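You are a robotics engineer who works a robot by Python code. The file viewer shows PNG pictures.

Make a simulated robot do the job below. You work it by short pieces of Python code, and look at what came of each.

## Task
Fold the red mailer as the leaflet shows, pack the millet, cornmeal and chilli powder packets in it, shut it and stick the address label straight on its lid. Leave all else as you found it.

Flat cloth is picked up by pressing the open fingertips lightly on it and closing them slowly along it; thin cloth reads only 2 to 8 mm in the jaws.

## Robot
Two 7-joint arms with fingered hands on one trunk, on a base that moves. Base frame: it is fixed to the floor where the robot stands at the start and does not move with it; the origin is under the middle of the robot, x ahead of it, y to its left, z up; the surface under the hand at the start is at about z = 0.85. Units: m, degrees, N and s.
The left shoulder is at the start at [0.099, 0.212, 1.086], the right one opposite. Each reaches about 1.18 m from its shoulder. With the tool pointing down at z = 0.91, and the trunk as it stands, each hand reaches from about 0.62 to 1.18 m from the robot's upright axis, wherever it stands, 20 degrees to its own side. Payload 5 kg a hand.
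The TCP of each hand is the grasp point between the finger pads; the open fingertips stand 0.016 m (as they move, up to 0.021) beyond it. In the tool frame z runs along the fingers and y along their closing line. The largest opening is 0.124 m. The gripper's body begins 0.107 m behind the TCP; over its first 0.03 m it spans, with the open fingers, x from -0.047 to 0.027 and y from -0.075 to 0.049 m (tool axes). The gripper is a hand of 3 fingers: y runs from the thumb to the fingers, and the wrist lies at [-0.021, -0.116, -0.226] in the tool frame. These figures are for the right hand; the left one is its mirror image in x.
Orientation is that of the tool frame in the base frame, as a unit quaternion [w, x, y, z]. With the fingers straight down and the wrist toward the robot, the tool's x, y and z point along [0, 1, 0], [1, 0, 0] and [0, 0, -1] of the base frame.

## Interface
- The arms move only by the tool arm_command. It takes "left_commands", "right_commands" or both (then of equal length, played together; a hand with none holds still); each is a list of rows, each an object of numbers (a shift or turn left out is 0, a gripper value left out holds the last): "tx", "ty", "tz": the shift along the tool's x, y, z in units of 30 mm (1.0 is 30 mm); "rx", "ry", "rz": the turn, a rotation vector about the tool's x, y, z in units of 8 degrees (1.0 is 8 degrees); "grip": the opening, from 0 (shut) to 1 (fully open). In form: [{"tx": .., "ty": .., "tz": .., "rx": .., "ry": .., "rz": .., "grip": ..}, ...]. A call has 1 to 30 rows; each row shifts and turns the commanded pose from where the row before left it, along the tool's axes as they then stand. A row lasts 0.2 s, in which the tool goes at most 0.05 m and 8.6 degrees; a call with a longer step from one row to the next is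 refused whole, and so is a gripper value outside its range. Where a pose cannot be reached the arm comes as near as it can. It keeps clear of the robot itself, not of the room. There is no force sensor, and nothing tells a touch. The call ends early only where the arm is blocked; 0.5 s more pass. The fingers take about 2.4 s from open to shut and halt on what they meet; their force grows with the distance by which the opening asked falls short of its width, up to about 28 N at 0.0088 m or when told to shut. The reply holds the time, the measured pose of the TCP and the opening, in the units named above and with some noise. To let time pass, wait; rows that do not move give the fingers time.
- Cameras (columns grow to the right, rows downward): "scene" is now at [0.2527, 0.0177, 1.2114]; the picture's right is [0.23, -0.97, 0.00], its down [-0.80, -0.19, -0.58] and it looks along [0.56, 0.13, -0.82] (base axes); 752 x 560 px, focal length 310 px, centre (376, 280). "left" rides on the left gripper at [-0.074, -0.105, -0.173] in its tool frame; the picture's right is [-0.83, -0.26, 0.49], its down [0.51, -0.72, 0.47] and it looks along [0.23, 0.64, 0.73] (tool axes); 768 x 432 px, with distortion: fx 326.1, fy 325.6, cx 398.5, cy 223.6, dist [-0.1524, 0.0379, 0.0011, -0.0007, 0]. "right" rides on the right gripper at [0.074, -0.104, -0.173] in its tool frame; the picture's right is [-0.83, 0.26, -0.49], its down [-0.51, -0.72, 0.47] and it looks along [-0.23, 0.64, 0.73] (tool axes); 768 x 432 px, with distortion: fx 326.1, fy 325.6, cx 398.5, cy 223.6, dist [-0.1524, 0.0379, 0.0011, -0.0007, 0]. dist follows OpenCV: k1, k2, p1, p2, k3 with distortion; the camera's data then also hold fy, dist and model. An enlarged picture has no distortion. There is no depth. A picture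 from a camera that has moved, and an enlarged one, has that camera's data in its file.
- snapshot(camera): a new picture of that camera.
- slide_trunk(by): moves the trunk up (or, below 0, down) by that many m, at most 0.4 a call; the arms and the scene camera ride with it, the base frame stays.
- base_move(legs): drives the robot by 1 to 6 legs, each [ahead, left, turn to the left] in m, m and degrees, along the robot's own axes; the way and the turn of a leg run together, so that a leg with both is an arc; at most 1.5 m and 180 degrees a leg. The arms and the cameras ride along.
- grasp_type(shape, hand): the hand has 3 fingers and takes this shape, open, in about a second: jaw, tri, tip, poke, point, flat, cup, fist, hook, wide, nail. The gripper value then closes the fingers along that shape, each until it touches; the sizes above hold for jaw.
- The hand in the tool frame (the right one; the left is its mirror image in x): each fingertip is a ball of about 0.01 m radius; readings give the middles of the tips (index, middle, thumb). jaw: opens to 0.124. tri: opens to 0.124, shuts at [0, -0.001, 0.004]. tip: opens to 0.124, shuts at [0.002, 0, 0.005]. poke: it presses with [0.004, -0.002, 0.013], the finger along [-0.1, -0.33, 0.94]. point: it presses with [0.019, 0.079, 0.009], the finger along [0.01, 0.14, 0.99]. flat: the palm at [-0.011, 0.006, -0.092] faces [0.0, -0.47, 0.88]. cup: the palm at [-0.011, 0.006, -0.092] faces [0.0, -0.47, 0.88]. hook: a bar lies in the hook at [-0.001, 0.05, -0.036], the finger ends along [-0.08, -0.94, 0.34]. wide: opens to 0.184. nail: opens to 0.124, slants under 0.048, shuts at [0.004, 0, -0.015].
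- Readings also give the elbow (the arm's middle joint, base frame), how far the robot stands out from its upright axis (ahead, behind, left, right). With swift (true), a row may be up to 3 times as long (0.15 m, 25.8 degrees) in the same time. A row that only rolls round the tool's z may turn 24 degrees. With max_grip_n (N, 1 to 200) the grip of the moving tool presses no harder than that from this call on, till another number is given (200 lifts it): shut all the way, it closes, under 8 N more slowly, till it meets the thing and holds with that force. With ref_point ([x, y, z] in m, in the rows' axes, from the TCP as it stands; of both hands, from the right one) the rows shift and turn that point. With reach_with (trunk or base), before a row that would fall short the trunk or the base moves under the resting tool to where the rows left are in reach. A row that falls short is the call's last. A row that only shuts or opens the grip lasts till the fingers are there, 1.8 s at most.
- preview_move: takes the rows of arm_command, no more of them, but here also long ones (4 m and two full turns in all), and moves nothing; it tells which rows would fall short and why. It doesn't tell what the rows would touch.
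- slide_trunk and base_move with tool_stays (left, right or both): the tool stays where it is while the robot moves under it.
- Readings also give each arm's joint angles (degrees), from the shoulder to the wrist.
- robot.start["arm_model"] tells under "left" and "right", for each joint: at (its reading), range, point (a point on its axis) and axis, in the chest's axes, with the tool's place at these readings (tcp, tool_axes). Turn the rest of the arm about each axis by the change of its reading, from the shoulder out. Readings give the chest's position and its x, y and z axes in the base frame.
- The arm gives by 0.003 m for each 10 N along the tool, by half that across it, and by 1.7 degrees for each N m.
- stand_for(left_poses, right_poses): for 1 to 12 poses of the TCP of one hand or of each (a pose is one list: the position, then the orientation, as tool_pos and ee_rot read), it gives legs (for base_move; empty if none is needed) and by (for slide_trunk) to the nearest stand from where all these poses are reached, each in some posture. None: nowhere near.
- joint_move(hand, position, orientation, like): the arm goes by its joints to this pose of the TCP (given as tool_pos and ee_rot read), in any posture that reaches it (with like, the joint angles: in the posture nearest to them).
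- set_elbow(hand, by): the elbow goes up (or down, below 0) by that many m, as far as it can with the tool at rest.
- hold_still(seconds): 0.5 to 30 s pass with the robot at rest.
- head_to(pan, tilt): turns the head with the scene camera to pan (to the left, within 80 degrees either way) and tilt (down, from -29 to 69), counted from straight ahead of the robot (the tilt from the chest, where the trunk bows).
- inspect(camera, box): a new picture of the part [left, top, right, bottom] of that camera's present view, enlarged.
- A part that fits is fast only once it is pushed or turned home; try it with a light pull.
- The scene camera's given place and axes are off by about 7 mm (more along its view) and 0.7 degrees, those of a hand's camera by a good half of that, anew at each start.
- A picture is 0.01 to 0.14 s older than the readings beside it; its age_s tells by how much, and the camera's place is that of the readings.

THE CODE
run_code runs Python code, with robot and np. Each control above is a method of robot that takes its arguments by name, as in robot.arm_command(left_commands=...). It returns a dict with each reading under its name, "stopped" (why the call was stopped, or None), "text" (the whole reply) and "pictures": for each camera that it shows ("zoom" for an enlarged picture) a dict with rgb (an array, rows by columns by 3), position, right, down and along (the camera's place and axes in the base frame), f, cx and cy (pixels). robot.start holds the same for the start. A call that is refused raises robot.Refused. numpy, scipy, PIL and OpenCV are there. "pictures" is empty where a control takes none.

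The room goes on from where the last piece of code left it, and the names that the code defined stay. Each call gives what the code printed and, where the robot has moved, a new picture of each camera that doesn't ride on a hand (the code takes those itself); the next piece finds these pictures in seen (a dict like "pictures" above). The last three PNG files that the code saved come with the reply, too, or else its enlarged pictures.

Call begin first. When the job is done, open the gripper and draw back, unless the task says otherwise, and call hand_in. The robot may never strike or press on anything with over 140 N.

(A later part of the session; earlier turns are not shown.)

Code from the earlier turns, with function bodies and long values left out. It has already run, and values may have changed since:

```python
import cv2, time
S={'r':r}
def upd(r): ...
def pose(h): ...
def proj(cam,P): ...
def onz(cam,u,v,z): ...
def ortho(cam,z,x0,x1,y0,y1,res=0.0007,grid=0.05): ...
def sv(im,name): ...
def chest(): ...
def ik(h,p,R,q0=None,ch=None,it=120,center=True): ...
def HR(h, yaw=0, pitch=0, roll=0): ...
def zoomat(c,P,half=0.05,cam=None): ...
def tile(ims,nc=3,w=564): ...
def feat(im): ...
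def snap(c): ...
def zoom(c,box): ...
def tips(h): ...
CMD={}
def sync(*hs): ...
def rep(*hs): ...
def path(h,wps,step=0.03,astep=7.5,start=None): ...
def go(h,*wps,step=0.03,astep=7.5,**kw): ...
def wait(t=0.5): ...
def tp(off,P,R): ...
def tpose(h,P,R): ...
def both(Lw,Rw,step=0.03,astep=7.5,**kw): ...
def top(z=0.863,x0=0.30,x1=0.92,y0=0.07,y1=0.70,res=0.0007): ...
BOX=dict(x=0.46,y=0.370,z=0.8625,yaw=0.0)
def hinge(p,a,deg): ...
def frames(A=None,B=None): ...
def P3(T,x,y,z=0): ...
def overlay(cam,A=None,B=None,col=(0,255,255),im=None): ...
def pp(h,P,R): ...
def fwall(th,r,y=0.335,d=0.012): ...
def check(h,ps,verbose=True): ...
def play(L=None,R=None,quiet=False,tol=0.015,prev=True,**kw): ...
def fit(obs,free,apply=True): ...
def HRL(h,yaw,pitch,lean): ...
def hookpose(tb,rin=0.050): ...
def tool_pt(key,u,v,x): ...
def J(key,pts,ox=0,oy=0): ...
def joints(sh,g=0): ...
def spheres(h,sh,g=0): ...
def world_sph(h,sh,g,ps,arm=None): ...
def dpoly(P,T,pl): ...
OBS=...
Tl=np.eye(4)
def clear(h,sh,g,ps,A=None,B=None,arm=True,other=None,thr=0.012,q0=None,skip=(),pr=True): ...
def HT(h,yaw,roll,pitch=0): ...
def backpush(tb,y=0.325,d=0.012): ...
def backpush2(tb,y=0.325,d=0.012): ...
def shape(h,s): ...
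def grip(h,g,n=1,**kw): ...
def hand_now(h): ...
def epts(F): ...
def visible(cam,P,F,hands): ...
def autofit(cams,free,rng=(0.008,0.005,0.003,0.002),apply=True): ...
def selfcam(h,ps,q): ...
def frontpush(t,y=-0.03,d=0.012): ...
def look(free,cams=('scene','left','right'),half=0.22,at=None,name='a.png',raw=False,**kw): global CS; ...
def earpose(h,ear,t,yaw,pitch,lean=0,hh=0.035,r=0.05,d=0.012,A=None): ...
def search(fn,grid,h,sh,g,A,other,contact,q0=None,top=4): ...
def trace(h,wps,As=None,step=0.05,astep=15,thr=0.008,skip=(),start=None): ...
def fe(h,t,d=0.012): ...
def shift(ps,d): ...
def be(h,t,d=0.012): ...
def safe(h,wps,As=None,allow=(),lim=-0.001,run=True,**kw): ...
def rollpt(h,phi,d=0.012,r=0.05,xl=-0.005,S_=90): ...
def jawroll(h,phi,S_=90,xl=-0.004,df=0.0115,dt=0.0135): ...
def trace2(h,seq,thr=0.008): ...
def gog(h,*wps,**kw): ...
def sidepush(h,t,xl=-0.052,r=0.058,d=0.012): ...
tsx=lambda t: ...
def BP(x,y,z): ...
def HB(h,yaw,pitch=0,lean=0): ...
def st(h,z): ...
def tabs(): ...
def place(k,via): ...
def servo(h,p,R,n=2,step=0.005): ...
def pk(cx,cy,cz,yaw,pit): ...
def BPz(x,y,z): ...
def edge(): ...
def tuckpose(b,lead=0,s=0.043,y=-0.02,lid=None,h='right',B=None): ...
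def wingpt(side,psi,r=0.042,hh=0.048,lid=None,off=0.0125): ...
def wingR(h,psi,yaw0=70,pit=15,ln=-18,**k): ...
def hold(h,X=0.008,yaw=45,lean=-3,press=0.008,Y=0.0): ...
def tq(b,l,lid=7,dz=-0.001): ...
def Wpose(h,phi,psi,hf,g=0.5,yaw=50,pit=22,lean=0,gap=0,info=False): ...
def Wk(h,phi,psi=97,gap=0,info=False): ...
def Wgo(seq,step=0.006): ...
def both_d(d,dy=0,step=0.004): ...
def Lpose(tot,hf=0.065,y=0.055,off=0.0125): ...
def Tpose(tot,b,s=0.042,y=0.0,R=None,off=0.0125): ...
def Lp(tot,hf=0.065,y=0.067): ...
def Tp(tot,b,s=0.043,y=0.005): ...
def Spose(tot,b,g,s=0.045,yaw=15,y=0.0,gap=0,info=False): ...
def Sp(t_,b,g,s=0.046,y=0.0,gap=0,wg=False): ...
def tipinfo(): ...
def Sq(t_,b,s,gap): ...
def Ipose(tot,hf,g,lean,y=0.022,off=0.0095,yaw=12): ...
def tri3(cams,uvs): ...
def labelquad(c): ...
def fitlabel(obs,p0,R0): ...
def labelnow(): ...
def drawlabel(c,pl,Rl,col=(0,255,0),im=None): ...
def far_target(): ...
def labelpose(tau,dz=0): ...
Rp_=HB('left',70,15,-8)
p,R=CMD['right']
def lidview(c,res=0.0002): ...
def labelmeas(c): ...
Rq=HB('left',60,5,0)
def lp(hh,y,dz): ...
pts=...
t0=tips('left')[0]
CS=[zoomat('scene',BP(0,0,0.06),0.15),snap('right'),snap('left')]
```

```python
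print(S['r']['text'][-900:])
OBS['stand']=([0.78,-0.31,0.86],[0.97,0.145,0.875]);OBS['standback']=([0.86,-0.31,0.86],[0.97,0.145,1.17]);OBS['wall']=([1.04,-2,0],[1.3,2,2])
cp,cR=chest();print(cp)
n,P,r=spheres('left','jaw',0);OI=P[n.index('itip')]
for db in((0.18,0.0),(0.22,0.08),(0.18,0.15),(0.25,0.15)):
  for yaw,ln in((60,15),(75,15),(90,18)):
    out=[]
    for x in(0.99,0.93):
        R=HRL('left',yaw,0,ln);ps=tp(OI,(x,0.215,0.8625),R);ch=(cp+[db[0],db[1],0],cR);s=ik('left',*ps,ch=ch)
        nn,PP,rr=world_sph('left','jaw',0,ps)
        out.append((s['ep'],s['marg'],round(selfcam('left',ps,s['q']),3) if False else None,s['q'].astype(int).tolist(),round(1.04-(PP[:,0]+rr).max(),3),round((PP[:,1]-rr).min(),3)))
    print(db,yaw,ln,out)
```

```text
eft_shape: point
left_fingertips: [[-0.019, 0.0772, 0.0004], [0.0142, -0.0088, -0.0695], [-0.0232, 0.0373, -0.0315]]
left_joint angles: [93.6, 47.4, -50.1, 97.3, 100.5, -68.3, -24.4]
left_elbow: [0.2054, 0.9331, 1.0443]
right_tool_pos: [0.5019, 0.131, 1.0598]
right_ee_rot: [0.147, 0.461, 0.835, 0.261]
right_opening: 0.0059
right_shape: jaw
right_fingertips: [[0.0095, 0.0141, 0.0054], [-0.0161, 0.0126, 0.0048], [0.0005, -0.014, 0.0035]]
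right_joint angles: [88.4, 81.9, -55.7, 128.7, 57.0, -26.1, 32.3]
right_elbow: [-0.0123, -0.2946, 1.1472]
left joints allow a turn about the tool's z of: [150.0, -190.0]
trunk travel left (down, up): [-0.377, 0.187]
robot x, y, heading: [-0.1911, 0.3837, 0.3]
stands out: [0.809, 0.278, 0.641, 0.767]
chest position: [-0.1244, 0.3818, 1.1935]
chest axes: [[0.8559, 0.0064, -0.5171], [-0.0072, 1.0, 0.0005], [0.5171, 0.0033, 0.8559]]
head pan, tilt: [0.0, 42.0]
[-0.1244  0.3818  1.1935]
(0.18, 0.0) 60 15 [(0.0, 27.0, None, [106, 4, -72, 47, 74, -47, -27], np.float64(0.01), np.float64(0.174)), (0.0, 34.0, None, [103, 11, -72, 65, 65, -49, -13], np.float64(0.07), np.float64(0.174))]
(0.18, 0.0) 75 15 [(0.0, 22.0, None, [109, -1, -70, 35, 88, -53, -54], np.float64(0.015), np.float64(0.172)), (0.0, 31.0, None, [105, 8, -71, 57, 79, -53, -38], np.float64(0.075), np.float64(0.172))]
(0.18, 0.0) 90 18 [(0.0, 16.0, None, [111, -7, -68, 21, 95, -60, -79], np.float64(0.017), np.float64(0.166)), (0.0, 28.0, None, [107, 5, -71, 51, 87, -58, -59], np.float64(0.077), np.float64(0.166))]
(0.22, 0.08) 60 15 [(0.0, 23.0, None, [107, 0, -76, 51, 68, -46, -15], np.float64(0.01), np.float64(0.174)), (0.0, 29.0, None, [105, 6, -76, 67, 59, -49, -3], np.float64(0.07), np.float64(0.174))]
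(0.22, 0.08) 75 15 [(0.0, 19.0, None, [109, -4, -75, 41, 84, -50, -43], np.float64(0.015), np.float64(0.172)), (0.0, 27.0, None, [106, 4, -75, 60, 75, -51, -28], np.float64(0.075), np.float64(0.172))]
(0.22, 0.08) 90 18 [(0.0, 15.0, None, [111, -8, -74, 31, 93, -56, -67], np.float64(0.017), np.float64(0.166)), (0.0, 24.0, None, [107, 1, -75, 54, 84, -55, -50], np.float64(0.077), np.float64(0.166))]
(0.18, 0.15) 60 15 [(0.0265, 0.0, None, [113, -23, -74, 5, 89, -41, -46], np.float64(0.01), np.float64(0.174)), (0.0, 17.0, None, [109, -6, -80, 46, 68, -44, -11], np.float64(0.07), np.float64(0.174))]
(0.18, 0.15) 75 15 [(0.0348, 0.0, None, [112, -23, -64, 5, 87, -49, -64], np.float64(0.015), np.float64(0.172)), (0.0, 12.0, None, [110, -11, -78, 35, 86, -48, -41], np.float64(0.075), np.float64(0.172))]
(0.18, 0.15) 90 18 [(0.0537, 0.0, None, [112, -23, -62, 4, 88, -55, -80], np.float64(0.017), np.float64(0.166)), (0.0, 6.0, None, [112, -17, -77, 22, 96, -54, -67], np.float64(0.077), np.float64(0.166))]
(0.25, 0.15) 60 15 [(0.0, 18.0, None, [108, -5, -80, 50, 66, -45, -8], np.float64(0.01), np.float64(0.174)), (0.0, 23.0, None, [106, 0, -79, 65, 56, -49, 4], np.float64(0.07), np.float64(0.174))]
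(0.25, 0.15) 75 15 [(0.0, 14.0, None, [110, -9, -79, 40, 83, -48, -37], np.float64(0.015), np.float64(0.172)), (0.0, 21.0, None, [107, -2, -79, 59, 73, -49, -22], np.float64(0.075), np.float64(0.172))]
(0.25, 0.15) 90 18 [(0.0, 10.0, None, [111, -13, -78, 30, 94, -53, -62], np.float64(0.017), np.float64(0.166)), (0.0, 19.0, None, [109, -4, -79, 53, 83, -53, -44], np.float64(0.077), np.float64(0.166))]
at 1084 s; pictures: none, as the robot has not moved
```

```python
safe('right',[((0.40,-0.02,1.12),HR('right',20,15)),((0.28,-0.18,1.12),HR('right',0,0))],quiet=True)
safe('left',[((0.55,0.52,1.07),HRL('left',60,0,10))],quiet=True)
shape('left','jaw');grip('left',0,2,max_grip_n=200)
r=upd(robot.base_move(legs=[[0.22,0,0]]));print(r['stopped']);wait(1);sync();rep()
Rk=HRL('left',65,0,20)
safe('left',[tp(OI,(0.86,0.30,0.99),Rk),tp(OI,(0.94,0.22,0.92),Rk)])
c=snap('left');s=snap('scene')
sv(tile([c['rgb'],zoomat('left',(0.98,0.3,0.861),0.2)['rgb']],2,768),'a.png')
sv(np.hstack([ortho(c,0.861,0.88,1.08,0.10,0.40,0.0004,0.02),ortho(c,0.0,0.88,1.2,0.1,0.6,0.00064,0.04)]),'b.png')
```

```text
trace right: marg13.0 ep0 cam0.040 
trace left: marg35.0 ep0 cam0.032 
None
left: p[0.7709 0.518  1.069 ] err_mm[0. 0. 0.] ang0.0 op0.0142 marg35(j4) el[0.4349, 0.9396, 1.1016]
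right: p[ 0.4975 -0.1793  1.1221] err_mm[0. 0. 0.] ang0.0 op0.0059 marg19(j4) el[-0.0488, -0.2677, 1.2788]
trace left: marg36.0 ep0 cam0.032 
left: p[0.9434 0.2308 0.9262] err_mm[-0.2  1.4 -0.7] ang0.2 op0.0002 marg37(j2) el[0.563, 0.6779, 1.0466]
Traceback (most recent call last):
  File "code167", line 9, in <module>
    sv(np.hstack([ortho(c,0.861,0.88,1.08,0.10,0.40,0.0004,0.02),ortho(c,0.0,0.88,1.2,0.1,0.6,0.00064,0.04)]),'b.png')
       ~~~~~~~~~^^^^^^^^^^^^^^^^^^^^^^^^^^^^^^^^^^^^^^^^^^^^^^^^^^^^^^^^^^^^^^^^^^^^^^^^^^^^^^^^^^^^^^^^^^^^^
ValueError: all the input array dimensions except for the concatenation axis must match exactly, but along dimension 0, the array at index 0 has size 501 and the array at index 1 has size 500
at 1104 s; pictures: scene, a.png
```

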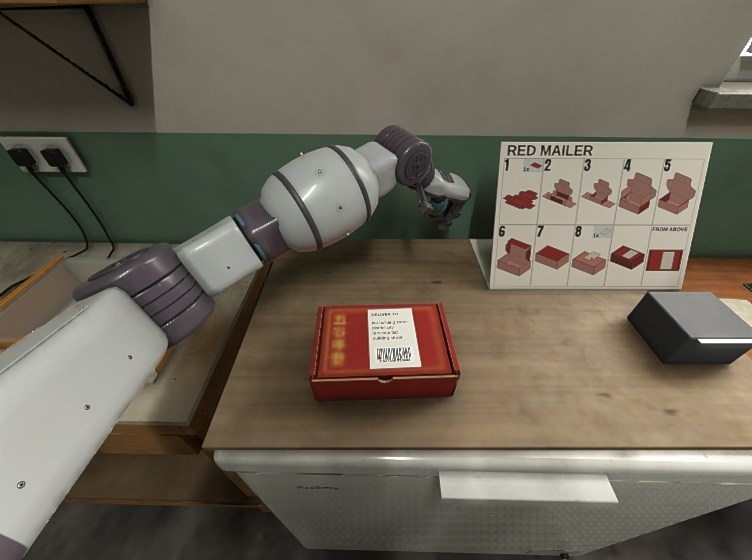

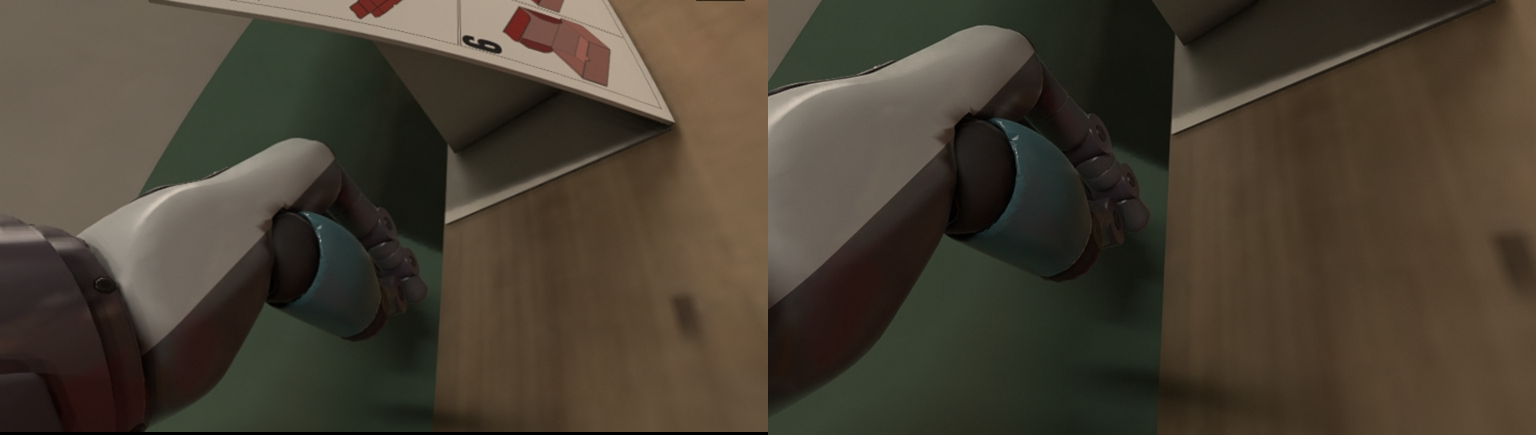

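```python
print(onz(c,446,222,0.861),onz(c,436,420,0.861),onz(s,350,239,0.861),onz(s,460,239,0.861))
print('front',onz(s,204,448,0.861),onz(s,740,449,0.861))
OBS['table']=([0.448,-0.29,0.85],[0.970,0.635,0.861])
for x in(0.988,0.981):
    ps=tp(OI,(x,0.21,0.8625),Rk);clear('left','jaw',0,ps,thr=0.03)
```

```text
[0.96595917 0.13627734 0.861     ] [0.96391593 0.30726866 0.861     ] [0.96691914 0.45516856 0.861     ] [0.96998108 0.16087634 0.861     ]
front [0.44545678 0.62867279 0.861     ] [ 0.44851108 -0.13760142  0.861     ]
   ep0.0 m32 q[102, 9, -69, 62, 64, -48, -23]  table/itip:8 table/t3:9 table/idip:9 table/ttip:10 table/t2:12 table/i2:12 wall/m1:18 wall/m2:18 wall/mdip:18
   ep0.0 m32 q[102, 9, -69, 63, 63, -48, -22]  table/itip:1 table/ttip:3 table/idip:4 table/t3:5 table/i2:8 table/t2:11 table/mtip:20 freezer/itip:22 standback/i1:23
at 1104 s; pictures: none, as the robot has not moved
```

```python
go('left',tp(OI,(0.986,0.205,0.90),Rk),step=0.015)
go('left',tp(OI,(0.986,0.205,0.875),Rk),step=0.006)
servo('left',*tp(OI,(0.986,0.205,0.860),Rk),n=1,step=0.004);print(tips('left'))
def corners():
    s=snap('scene');sv(ortho(s,0.861,0.34,0.62,-0.2,0.68,0.0006,0.05),'a.png')
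p=CMD['left'][0].copy()
for d in(0.008,0.014,0.020,0.028):
    go('left',(p+[-d,0,0],Rk),step=0.002)
    if np.linalg.norm(pose('left')[0]-CMD['left'][0])>0.011: break
print(tips('left'));corners()
```

```text
left: p[0.9892 0.2151 0.9059] err_mm[-0.4  0.7 -1. ] ang0.4 op0.0002 marg31(j2) el[0.569, 0.6338, 1.0491]
left: p[0.9899 0.215  0.8814] err_mm[ 0.3  0.6 -0.5] ang0.2 op0.0002 marg31(j2) el[0.5669, 0.6296, 1.0323]
left: p[0.9912 0.2144 0.867 ] err_mm[ 1.8  0.6 -0.3] ang0.2 op0.0002 marg31(j2) el[0.5653, 0.631, 1.034]
[[0.98576619 0.20981314 0.86204274]
 [1.00930173 0.21571544 0.86770503]
 [0.99524478 0.21220329 0.86983976]]
left: p[0.9821 0.2154 0.8685] err_mm[0.7 1.6 1.2] ang0.3 op0.0002 marg32(j2) el[0.5624, 0.6359, 1.0289]
left: p[0.9814 0.2164 0.8678] err_mm[6.  2.6 0.5] ang0.1 op0.0002 marg32(j2) el[0.5624, 0.6409, 1.0254]
left: p[0.9804 0.2175 0.8681] err_mm[11.   3.7  0.8] ang0.5 op0.0002 marg32(j2) el[0.5614, 0.6441, 1.0268]
[[0.97600777 0.21161738 0.86218366]
 [1.00003129 0.21912135 0.86991481]
 [0.9854504  0.21539648 0.87133708]]
at 1110 s; pictures: scene, a.png
```

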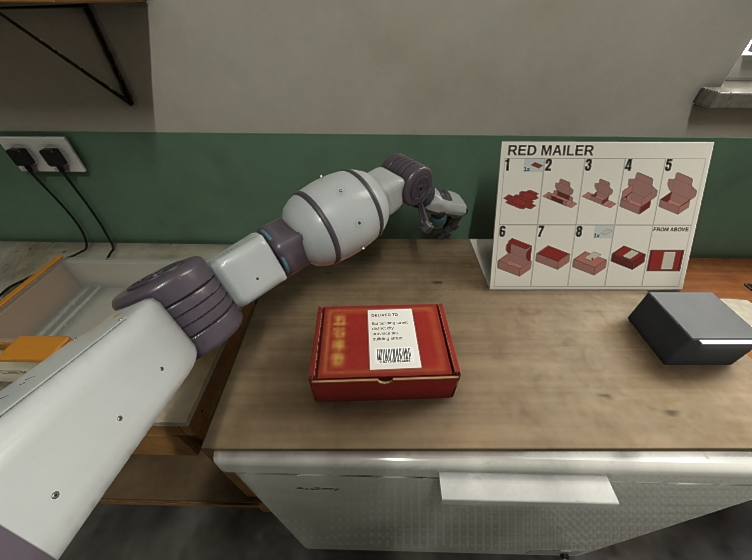

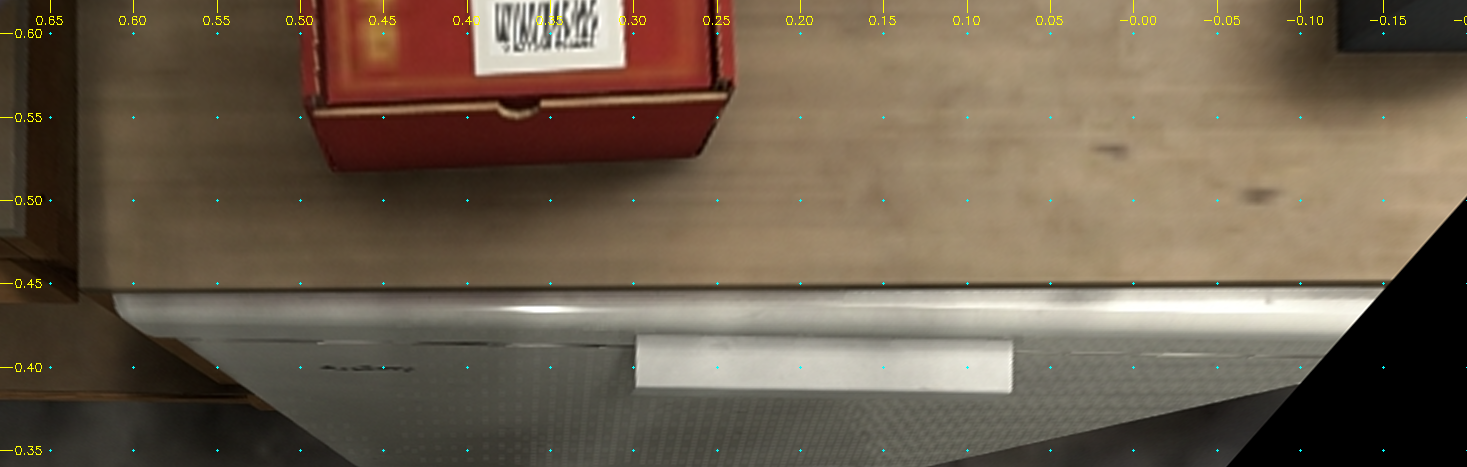

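```python
for d in(0.023,0.026,0.029,0.033,0.038):
    go('left',(p+[-d,0,-0.001],Rk),step=0.0015,tol=0.03)
    if np.linalg.norm(pose('left')[0]-CMD['left'][0])>0.0155: break
print(tips('left'));corners()
print([l for l in S['r']['text'].split('\n') if 'robot x' in l])
```

```text
left: p[0.9777 0.2175 0.8682] err_mm[11.3  3.7  1.9] ang0.7 op0.0002 marg33(j2) el[0.5617, 0.6481, 1.0232]
left: p[0.9724 0.218  0.8685] err_mm[9.  4.2 2.2] ang0.6 op0.0002 marg33(j2) el[0.56, 0.6518, 1.024]
left: p[0.9719 0.2185 0.8687] err_mm[11.5  4.7  2.4] ang0.8 op0.0002 marg33(j2) el[0.5608, 0.6507, 1.0222]
left: p[0.9682 0.2188 0.8676] err_mm[11.8  5.   1.3] ang0.9 op0.0002 marg34(j2) el[0.5572, 0.652, 1.0226]
left: p[0.9632 0.2207 0.8673] err_mm[11.8  6.9  1. ] ang1.0 op0.0002 marg34(j2) el[0.5578, 0.6581, 1.0215]
[[0.95888051 0.21479059 0.86135686]
 [0.98280946 0.2224468  0.86923073]
 [0.96824463 0.21862822 0.87056642]]
['robot x, y, heading: [0.0328, 0.3812, 0.2]']
at 1115 s; pictures: scene, a.png
```

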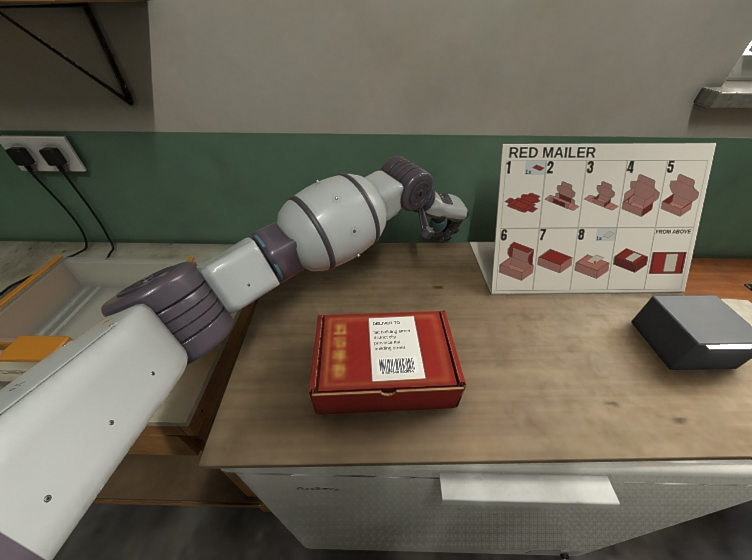

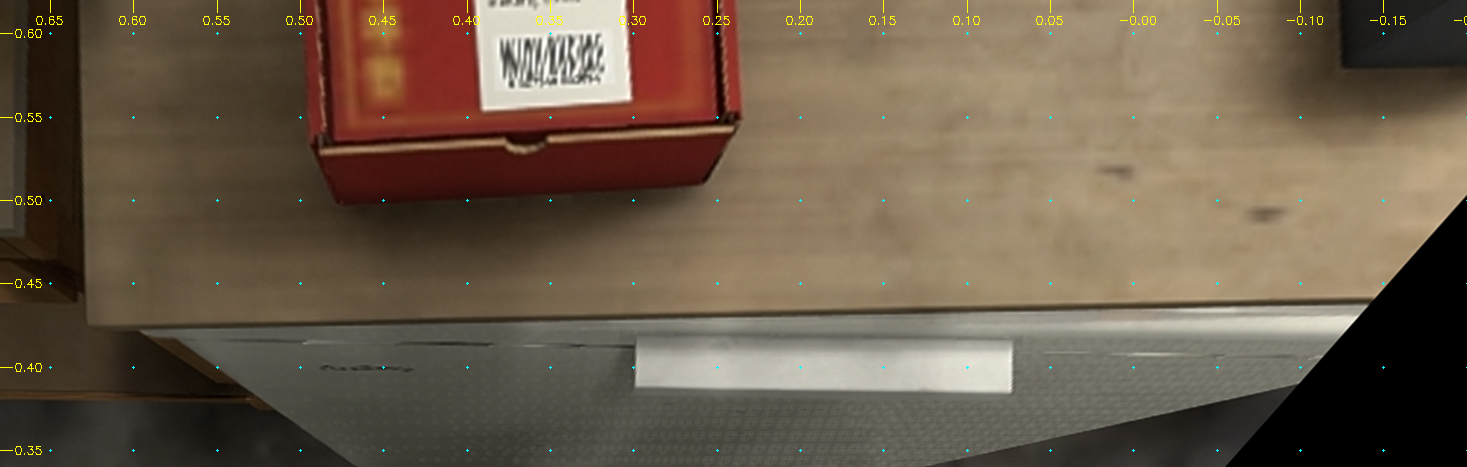

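```python
for d in(0.044,0.050,0.055,0.060):
    go('left',(p+[-d,0.004,0.0],Rk),step=0.0015,tol=0.03)
    if np.linalg.norm(pose('left')[0]-CMD['left'][0])>0.0155: break
print(tips('left'))
q=pose('left')[0]
go('left',(q+[0.004,0,0.001],Rk),step=0.002,tol=0.03)
go('left',(q+[0.006,0,0.06],Rk),(q+[-0.10,0.12,0.18],Rk),step=0.015)
corners()
```

```text
left: p[0.957  0.2219 0.8691] err_mm[11.6  4.1  1.8] ang0.8 op0.0002 marg35(j2) el[0.5561, 0.6649, 1.0149]
left: p[0.9518 0.2236 0.8689] err_mm[12.4  5.8  1.6] ang0.9 op0.0002 marg36(j2) el[0.5533, 0.6667, 1.015]
left: p[0.9466 0.2245 0.8674] err_mm[12.2  6.7  0.1] ang0.8 op0.0002 marg36(j2) el[0.5549, 0.6732, 1.0131]
left: p[0.9419 0.2247 0.8691] err_mm[12.5  6.9  1.8] ang0.7 op0.0002 marg36(j2) el[0.5518, 0.6755, 1.0141]
[[0.93754278 0.21880157 0.86317353]
 [0.96152068 0.22635771 0.87099496]
 [0.94694036 0.22260971 0.87236121]]
left: p[0.9453 0.2253 0.8703] err_mm[-0.6  0.6  0.2] ang0.1 op0.0002 marg36(j2) el[0.5548, 0.6713, 1.0176]
left: p[0.8421 0.3437 1.0481] err_mm[ 0.2 -1.  -1. ] ang0.2 op0.0002 marg44(j4) el[0.5284, 0.8071, 1.0816]
at 1126 s; pictures: scene, a.png
```

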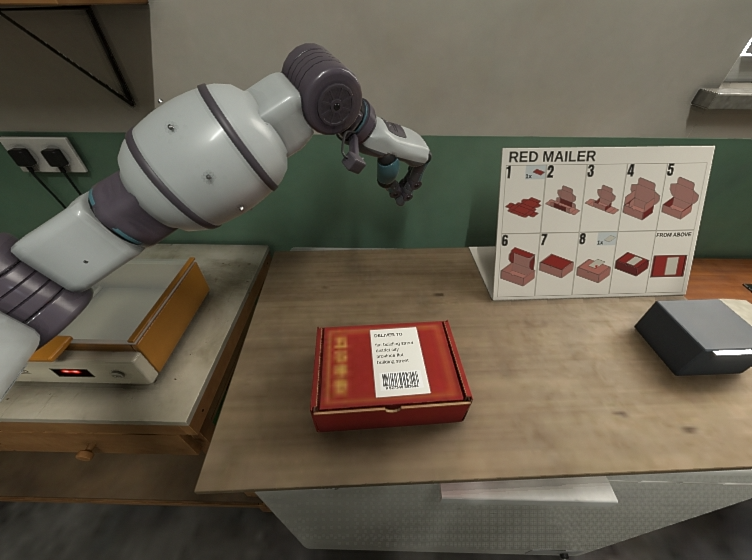

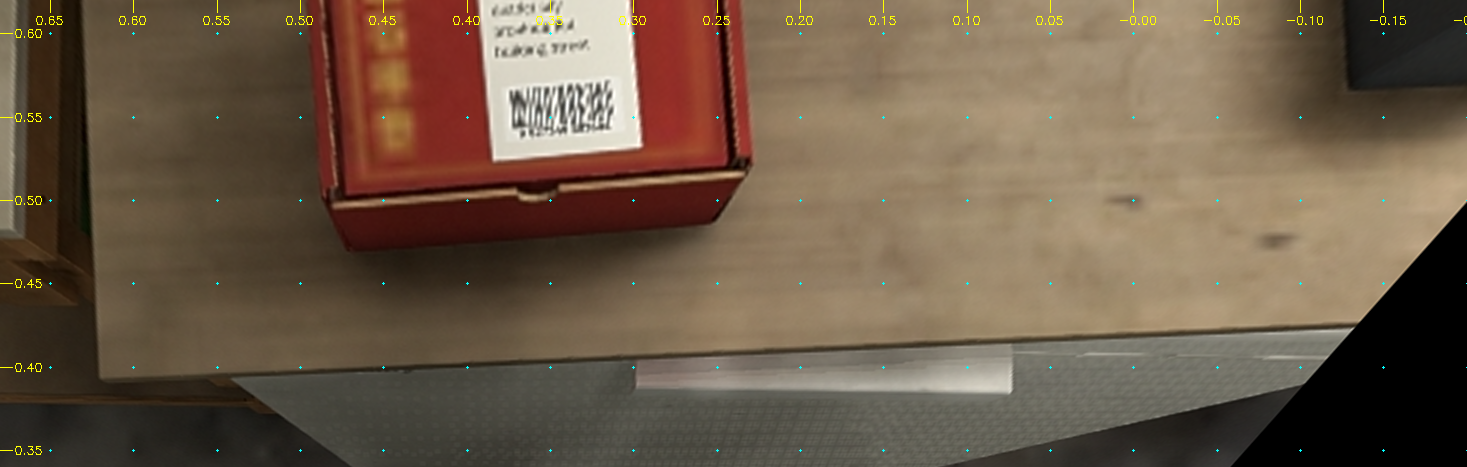

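```python
r=upd(robot.base_move(legs=[[-0.25,0,0]]));print(r['stopped']);wait(1);sync()
BOX.update(x=0.548,y=0.366,yaw=4.9)
look(['x','y','yaw','lid','B'],cams=('scene',),at=BP(0,0,0.05),half=0.2,rng=(0.012,0.008,0.005,0.003,0.002),name='b.png')
OBS['table']=([0.394,-0.29,0.85],[0.94,0.625,0.861]);OBS['printer']=([0.56,-0.25,0.8],[0.68,-0.12,0.935]);OBS.pop('bar',None);Tl[0,3]-=0.025
OBS['freezer']=([0.42,-0.27,0.5],[0.93,0.61,0.85])
OM=np.array([0.0153,0.0016,0.0037]);Rf=HRL('left',65,0,0)
print(pose('left')[1].T@(tips('left')[1]-pose('left')[0]))
Wf=[tp(OM,(0.42,0.58,1.0),Rf),tp(OM,(0.37,0.585,0.92),Rf),tp(OM,(0.372,0.585,0.8625),Rf)]
safe('left',Wf,step=0.02)
print(tips('left'))
sv(tile([zoomat('scene',(0.39,0.58,0.86),0.1)['rgb'],zoomat('left',(0.39,0.58,0.86),0.1)['rgb']],2,768),'a.png')
```

```text
None
x=0.5462 y=0.3670 yaw=4.5(±0.1) lid=91.5(±0.4) B=91.9(±0.2) n 360 med 0.19
[0.0179 0.0067 0.0051]
trace left: marg17.0 ep0 cam0.030 
left: p[0.3587 0.5786 0.8637] err_mm[ 1.2 -1.4 -2.5] ang0.5 op0.0002 marg18(j4) el[0.0367, 1.0255, 1.0565]
[[0.35149663 0.57442676 0.8604882 ]
 [0.37778111 0.58008083 0.85869717]
 [0.3645424  0.57648811 0.86504768]]
at 1134 s; pictures: scene, b.png, a.png
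```

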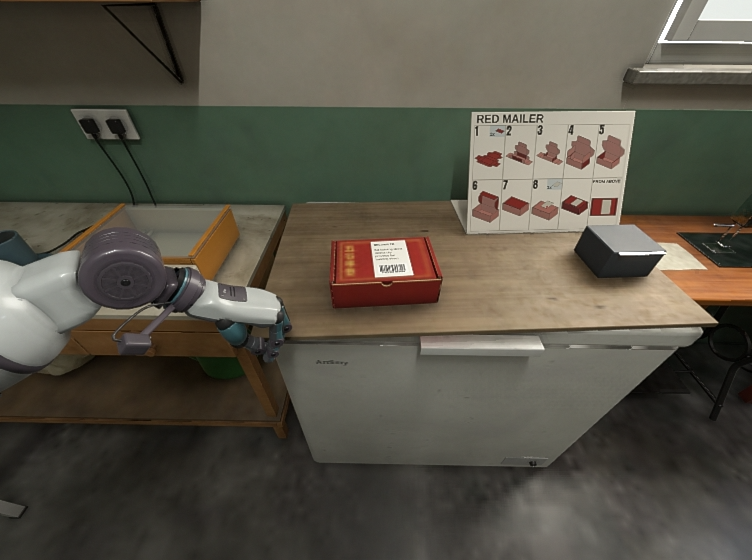

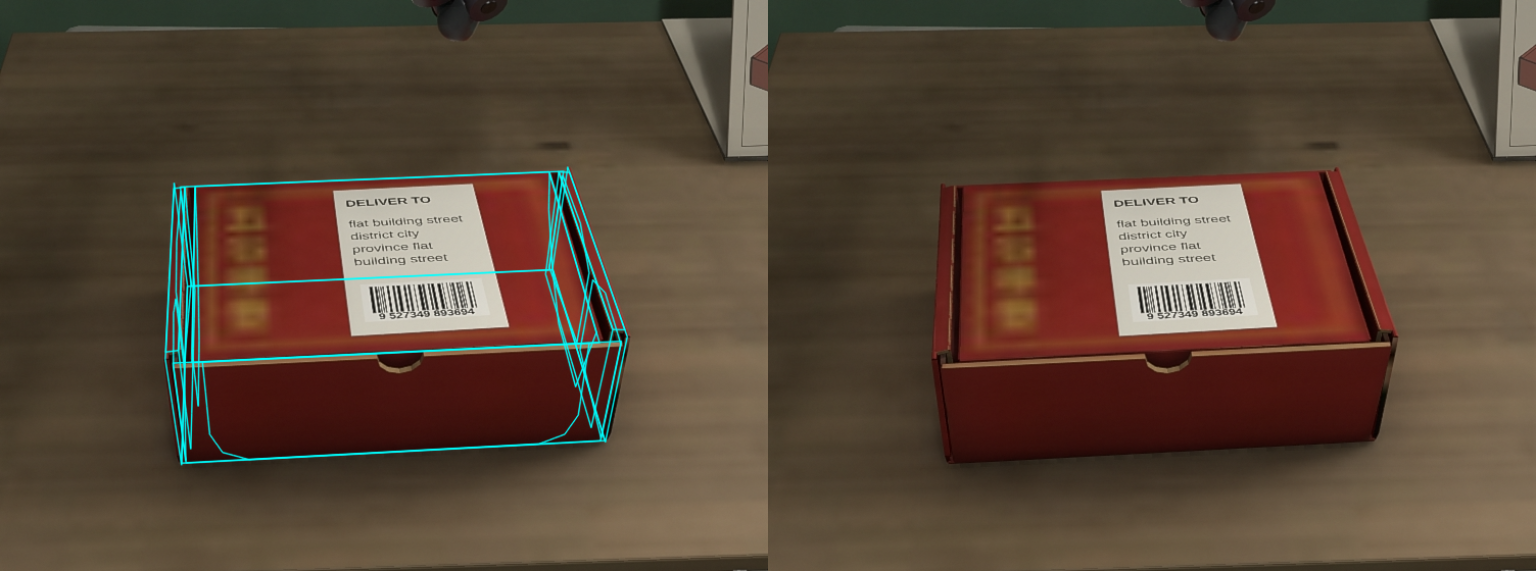

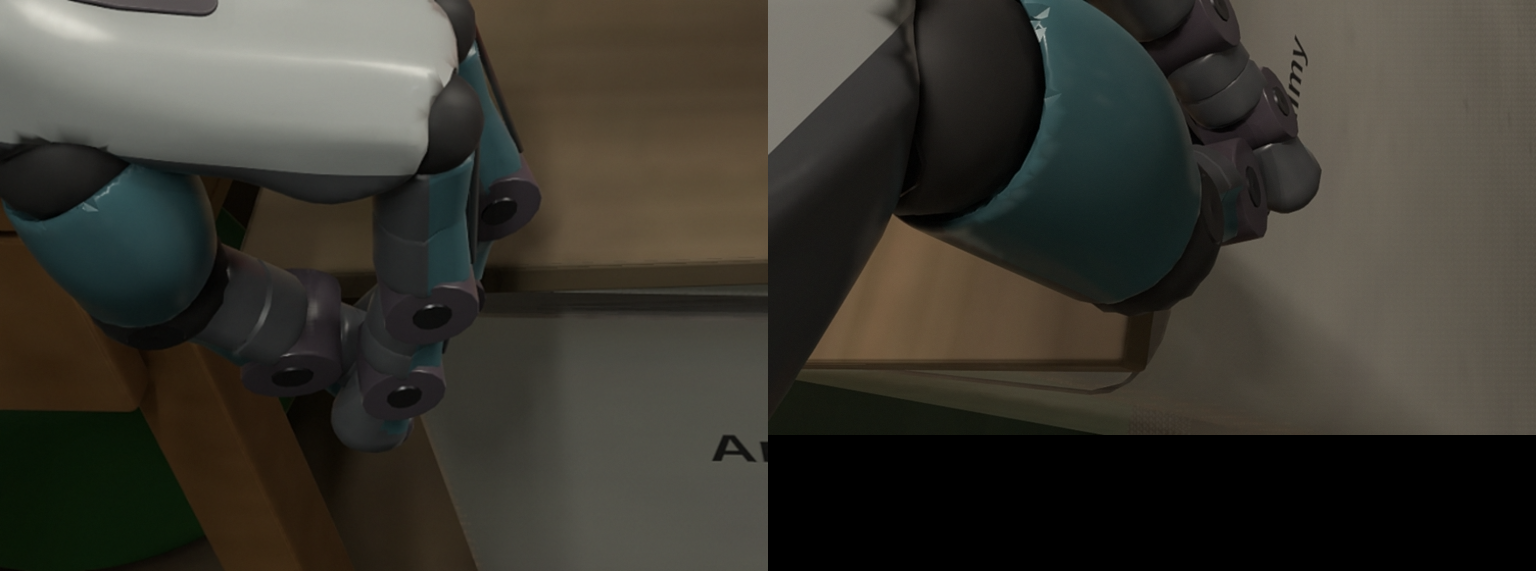

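```python
sync()
rep()
print(tips('left'))
corners()
```

```text
left: p[0.3587 0.5786 0.8637] err_mm[0. 0. 0.] ang0.0 op0.0002 marg18(j4) el[0.0367, 1.0255, 1.0565]
right: p[ 0.2485 -0.1814  1.1227] err_mm[0. 0. 0.] ang0.0 op0.0059 marg19(j4) el[-0.2969, -0.2701, 1.2775]
[[0.35149663 0.57442676 0.8604882 ]
 [0.37778111 0.58008083 0.85869717]
 [0.3645424  0.57648811 0.86504768]]
at 1134 s; pictures: a.png
```

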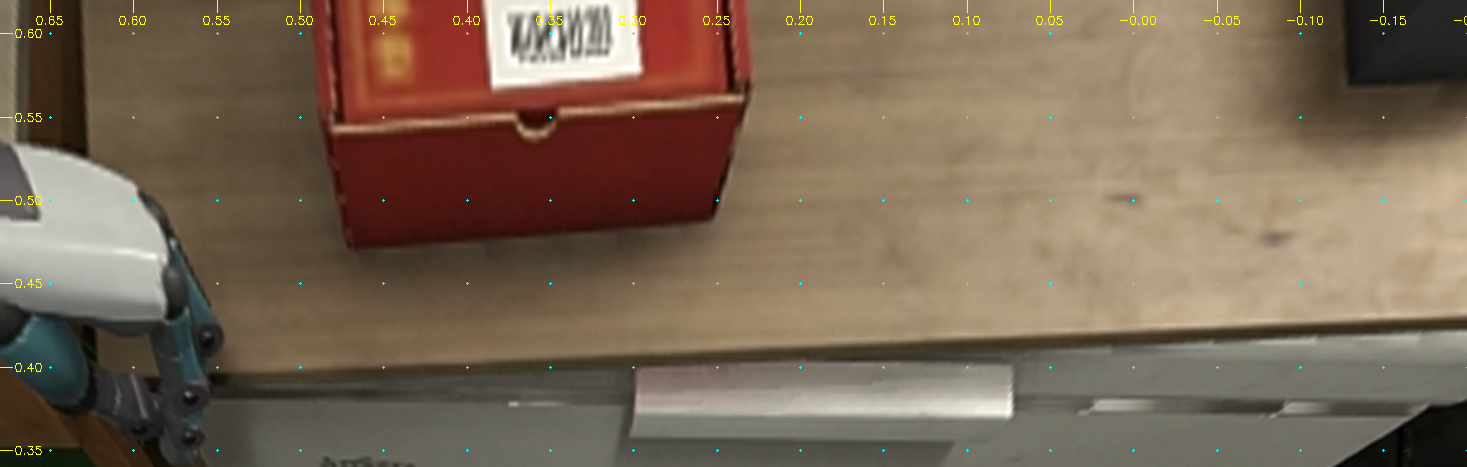

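```python
Rf=HRL('left',65,0,0)
p0,_=CMD['left'] if isinstance(CMD['left'],tuple) else (CMD['left'][0],None)
p0=np.array(p0,float); print(p0)
p=p0+[0,0,0.0045]
go('left',(p,Rf),step=0.003)
for i in range(7):
    p=p+[0.003,0,0]
    go('left',(p,Rf),step=0.002,tol=0.03,quiet=True)
    q,_=pose('left')
    e=(np.array(q)-p)*1000
    print(i,np.round(q,4),np.round(e,1),np.round(tips('left')[1],4))
    if np.linalg.norm(e)>15: break
corners()
```

```text
[0.3587 0.5786 0.8637]
left: p[0.3599 0.5789 0.8692] err_mm[1.2 0.3 1. ] ang0.4 op0.0002 marg18(j4) el[0.0375, 1.0241, 1.0601]
0 [0.3618 0.5791 0.8693] [0.1 0.5 1.1] [0.3808 0.5806 0.8641]
1 [0.3657 0.5787 0.8707] [1.  0.1 2.5] [0.3847 0.5802 0.8655]
2 [0.3664 0.5792 0.8697] [-1.3  0.6  1.5] [0.3854 0.5807 0.8645]
3 [0.367  0.5795 0.8713] [-3.7  0.9  3.1] [0.3837 0.5807 0.8665]
4 [0.3687 0.5788 0.8708] [-5.   0.2  2.6] [0.3854 0.58   0.866 ]
5 [0.3732 0.5793 0.8711] [-3.5  0.7  2.9] [0.3899 0.5805 0.8663]
6 [0.3781 0.5796 0.8712] [-1.6  1.   3. ] [0.3949 0.5808 0.8665]
at 1142 s; pictures: scene, a.png
```

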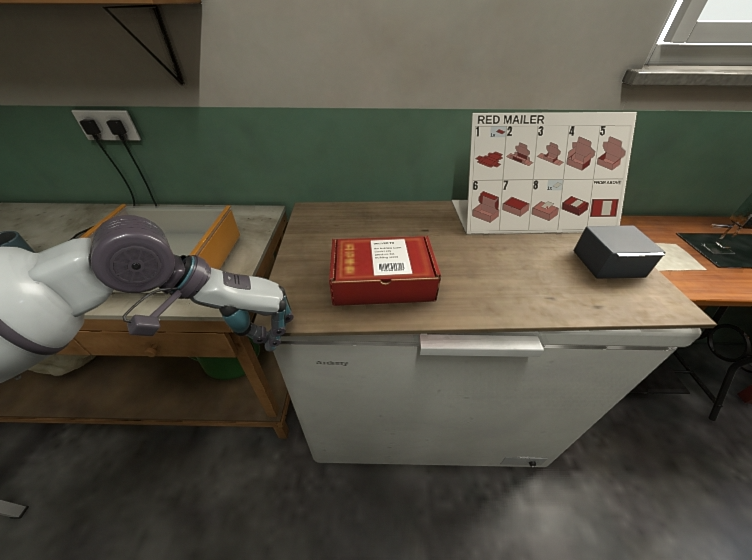

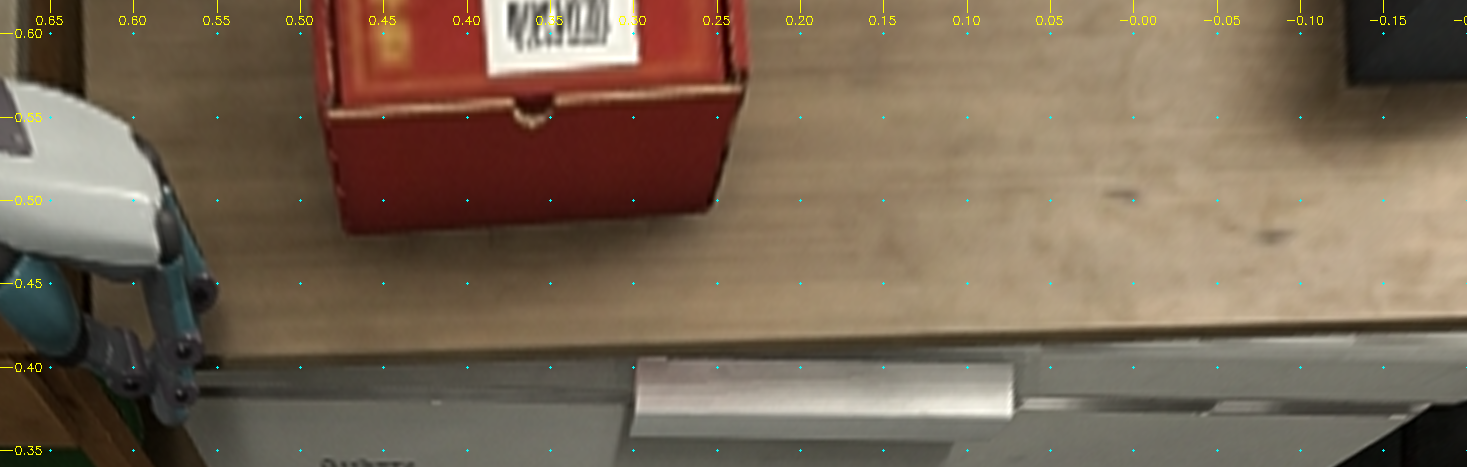

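```python
for i in range(4):
    p=p+[0.0033,0,-0.0005]
    go('left',(p,Rf),step=0.002,tol=0.03,quiet=True)
    q,_=pose('left')
    e=(np.array(q)-p)*1000
    print(i,np.round(q,4),np.round(e,1),np.round(tips('left')[1],4))
    if np.linalg.norm(e)>12: break
corners()
```

```text
0 [0.3826 0.5815 0.8691] [-0.4  2.9  1.4] [0.3993 0.5827 0.8643]
1 [0.3844 0.5804 0.8692] [-1.9  1.8  2. ] [0.4011 0.5816 0.8644]
2 [0.3889 0.5805 0.8685] [-0.7  1.9  1.8] [0.4056 0.5817 0.8637]
3 [0.3917 0.5799 0.8694] [-1.2  1.3  3.2] [0.4085 0.5811 0.8647]
at 1150 s; pictures: scene, a.png
```

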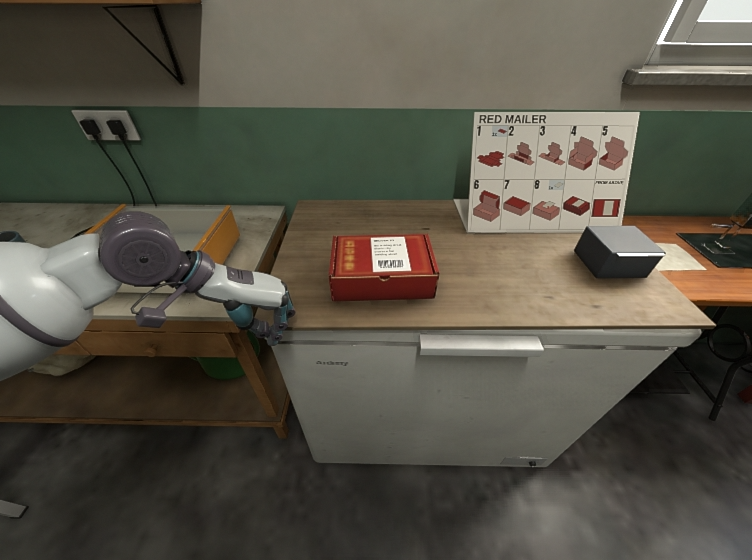

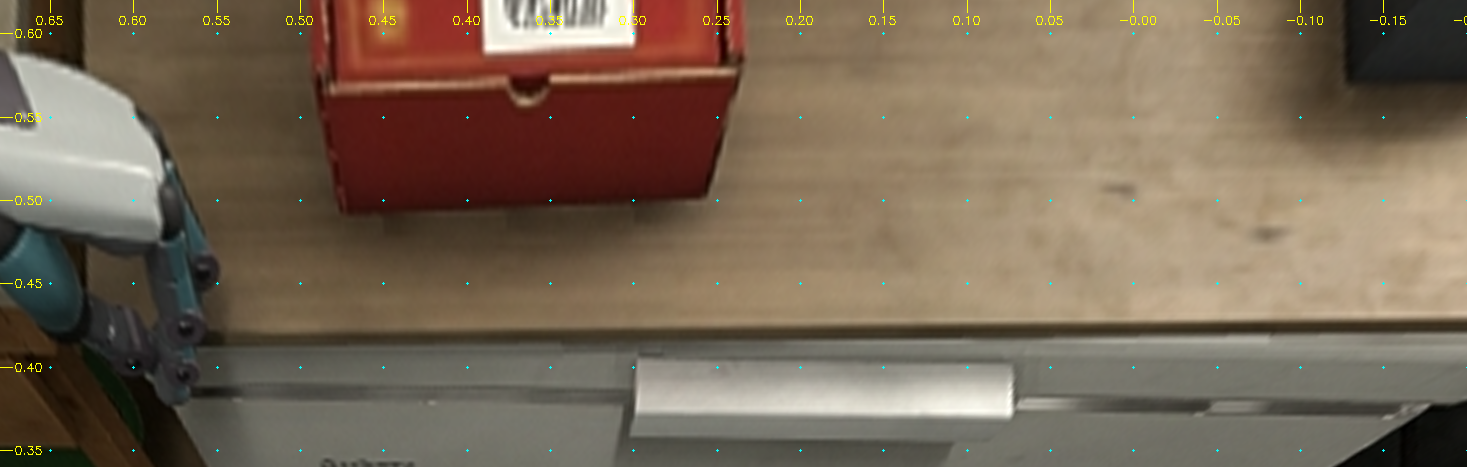

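```python
p=p+[-0.03,0,0.0]
go('left',(p,Rf),step=0.006,quiet=True)
go('left',(p+[-0.04,0,0.05],Rf),(p+[-0.06,0.0,0.20],Rf),step=0.025)
grip('left',1.0,6)
grip('right',1.0,6)
wait(2)
rep()
s=snap('scene')
sv(ortho(s,0.861,0.34,1.0,-0.4,0.72,0.0009,0.05),'a.png')
```

```text
left: p[0.3044 0.5777 1.0681] err_mm[ 1.5 -0.9  1.9] ang0.3 op0.0002 marg11(j4) el[0.0485, 1.0367, 1.1289]
left: p[0.3045 0.5777 1.0679] err_mm[ 1.6 -0.9  1.7] ang0.3 op0.1176 marg11(j4) el[0.0485, 1.0367, 1.1289]
right: p[ 0.2482 -0.1808  1.1227] err_mm[-0.3  0.6  0. ] ang0.0 op0.117 marg19(j4) el[-0.3002, -0.2715, 1.2776]
at 1172 s; pictures: scene, a.png
```

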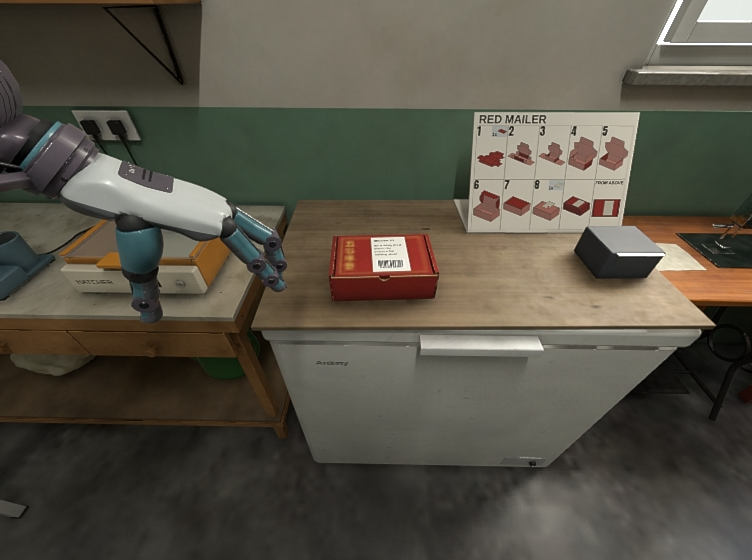

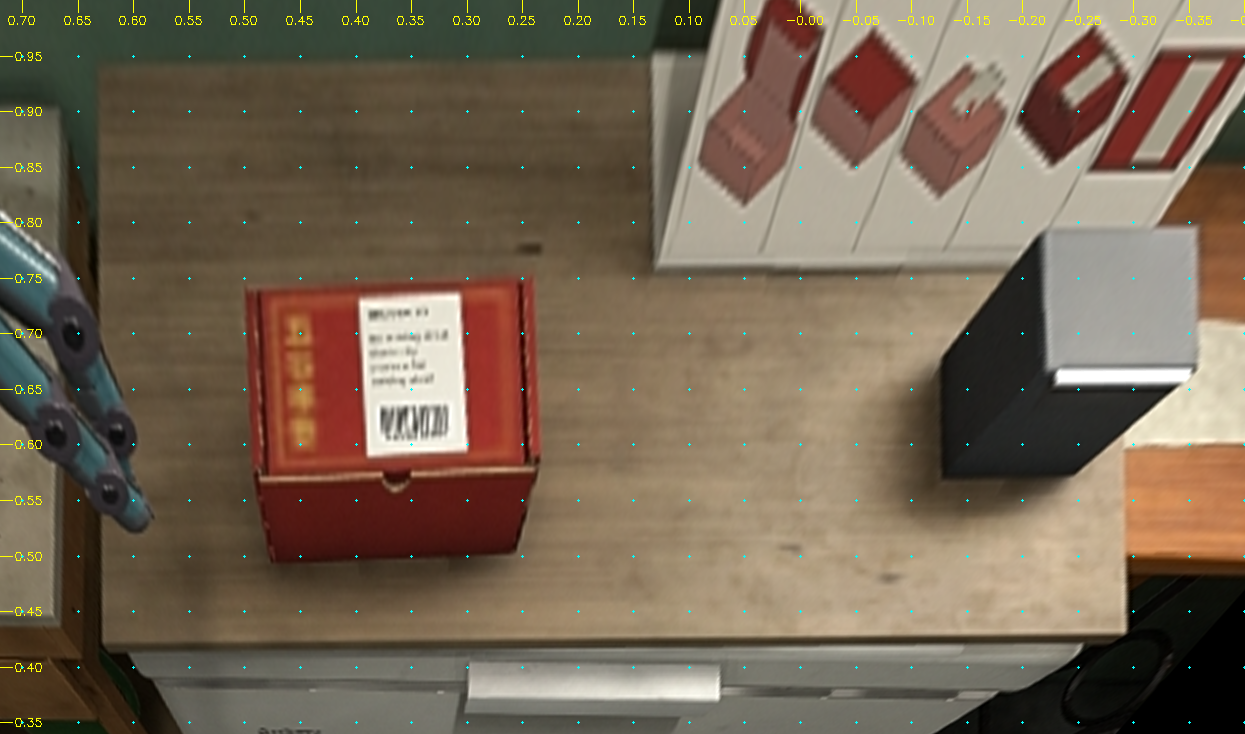

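```python
s0=robot.start['pictures']['scene']
a0=ortho(s0,0.861,0.34,1.0,-0.4,0.72,0.0012,0.05)
a1=ortho(snap('scene'),0.861,0.34,1.0,-0.4,0.72,0.0012,0.05)
sv(np.vstack([a0,a1]),'a.png')
z=robot.inspect(camera='scene',box=[310,215,460,320])['pictures']['zoom']
sv(z['rgb'],'b.png')
z=robot.inspect(camera='scene',box=[460,105,650,240])['pictures']['zoom']
sv(z['rgb'],'c.png')
```

```text
at 1176 s; pictures: a.png, b.png, c.png
```

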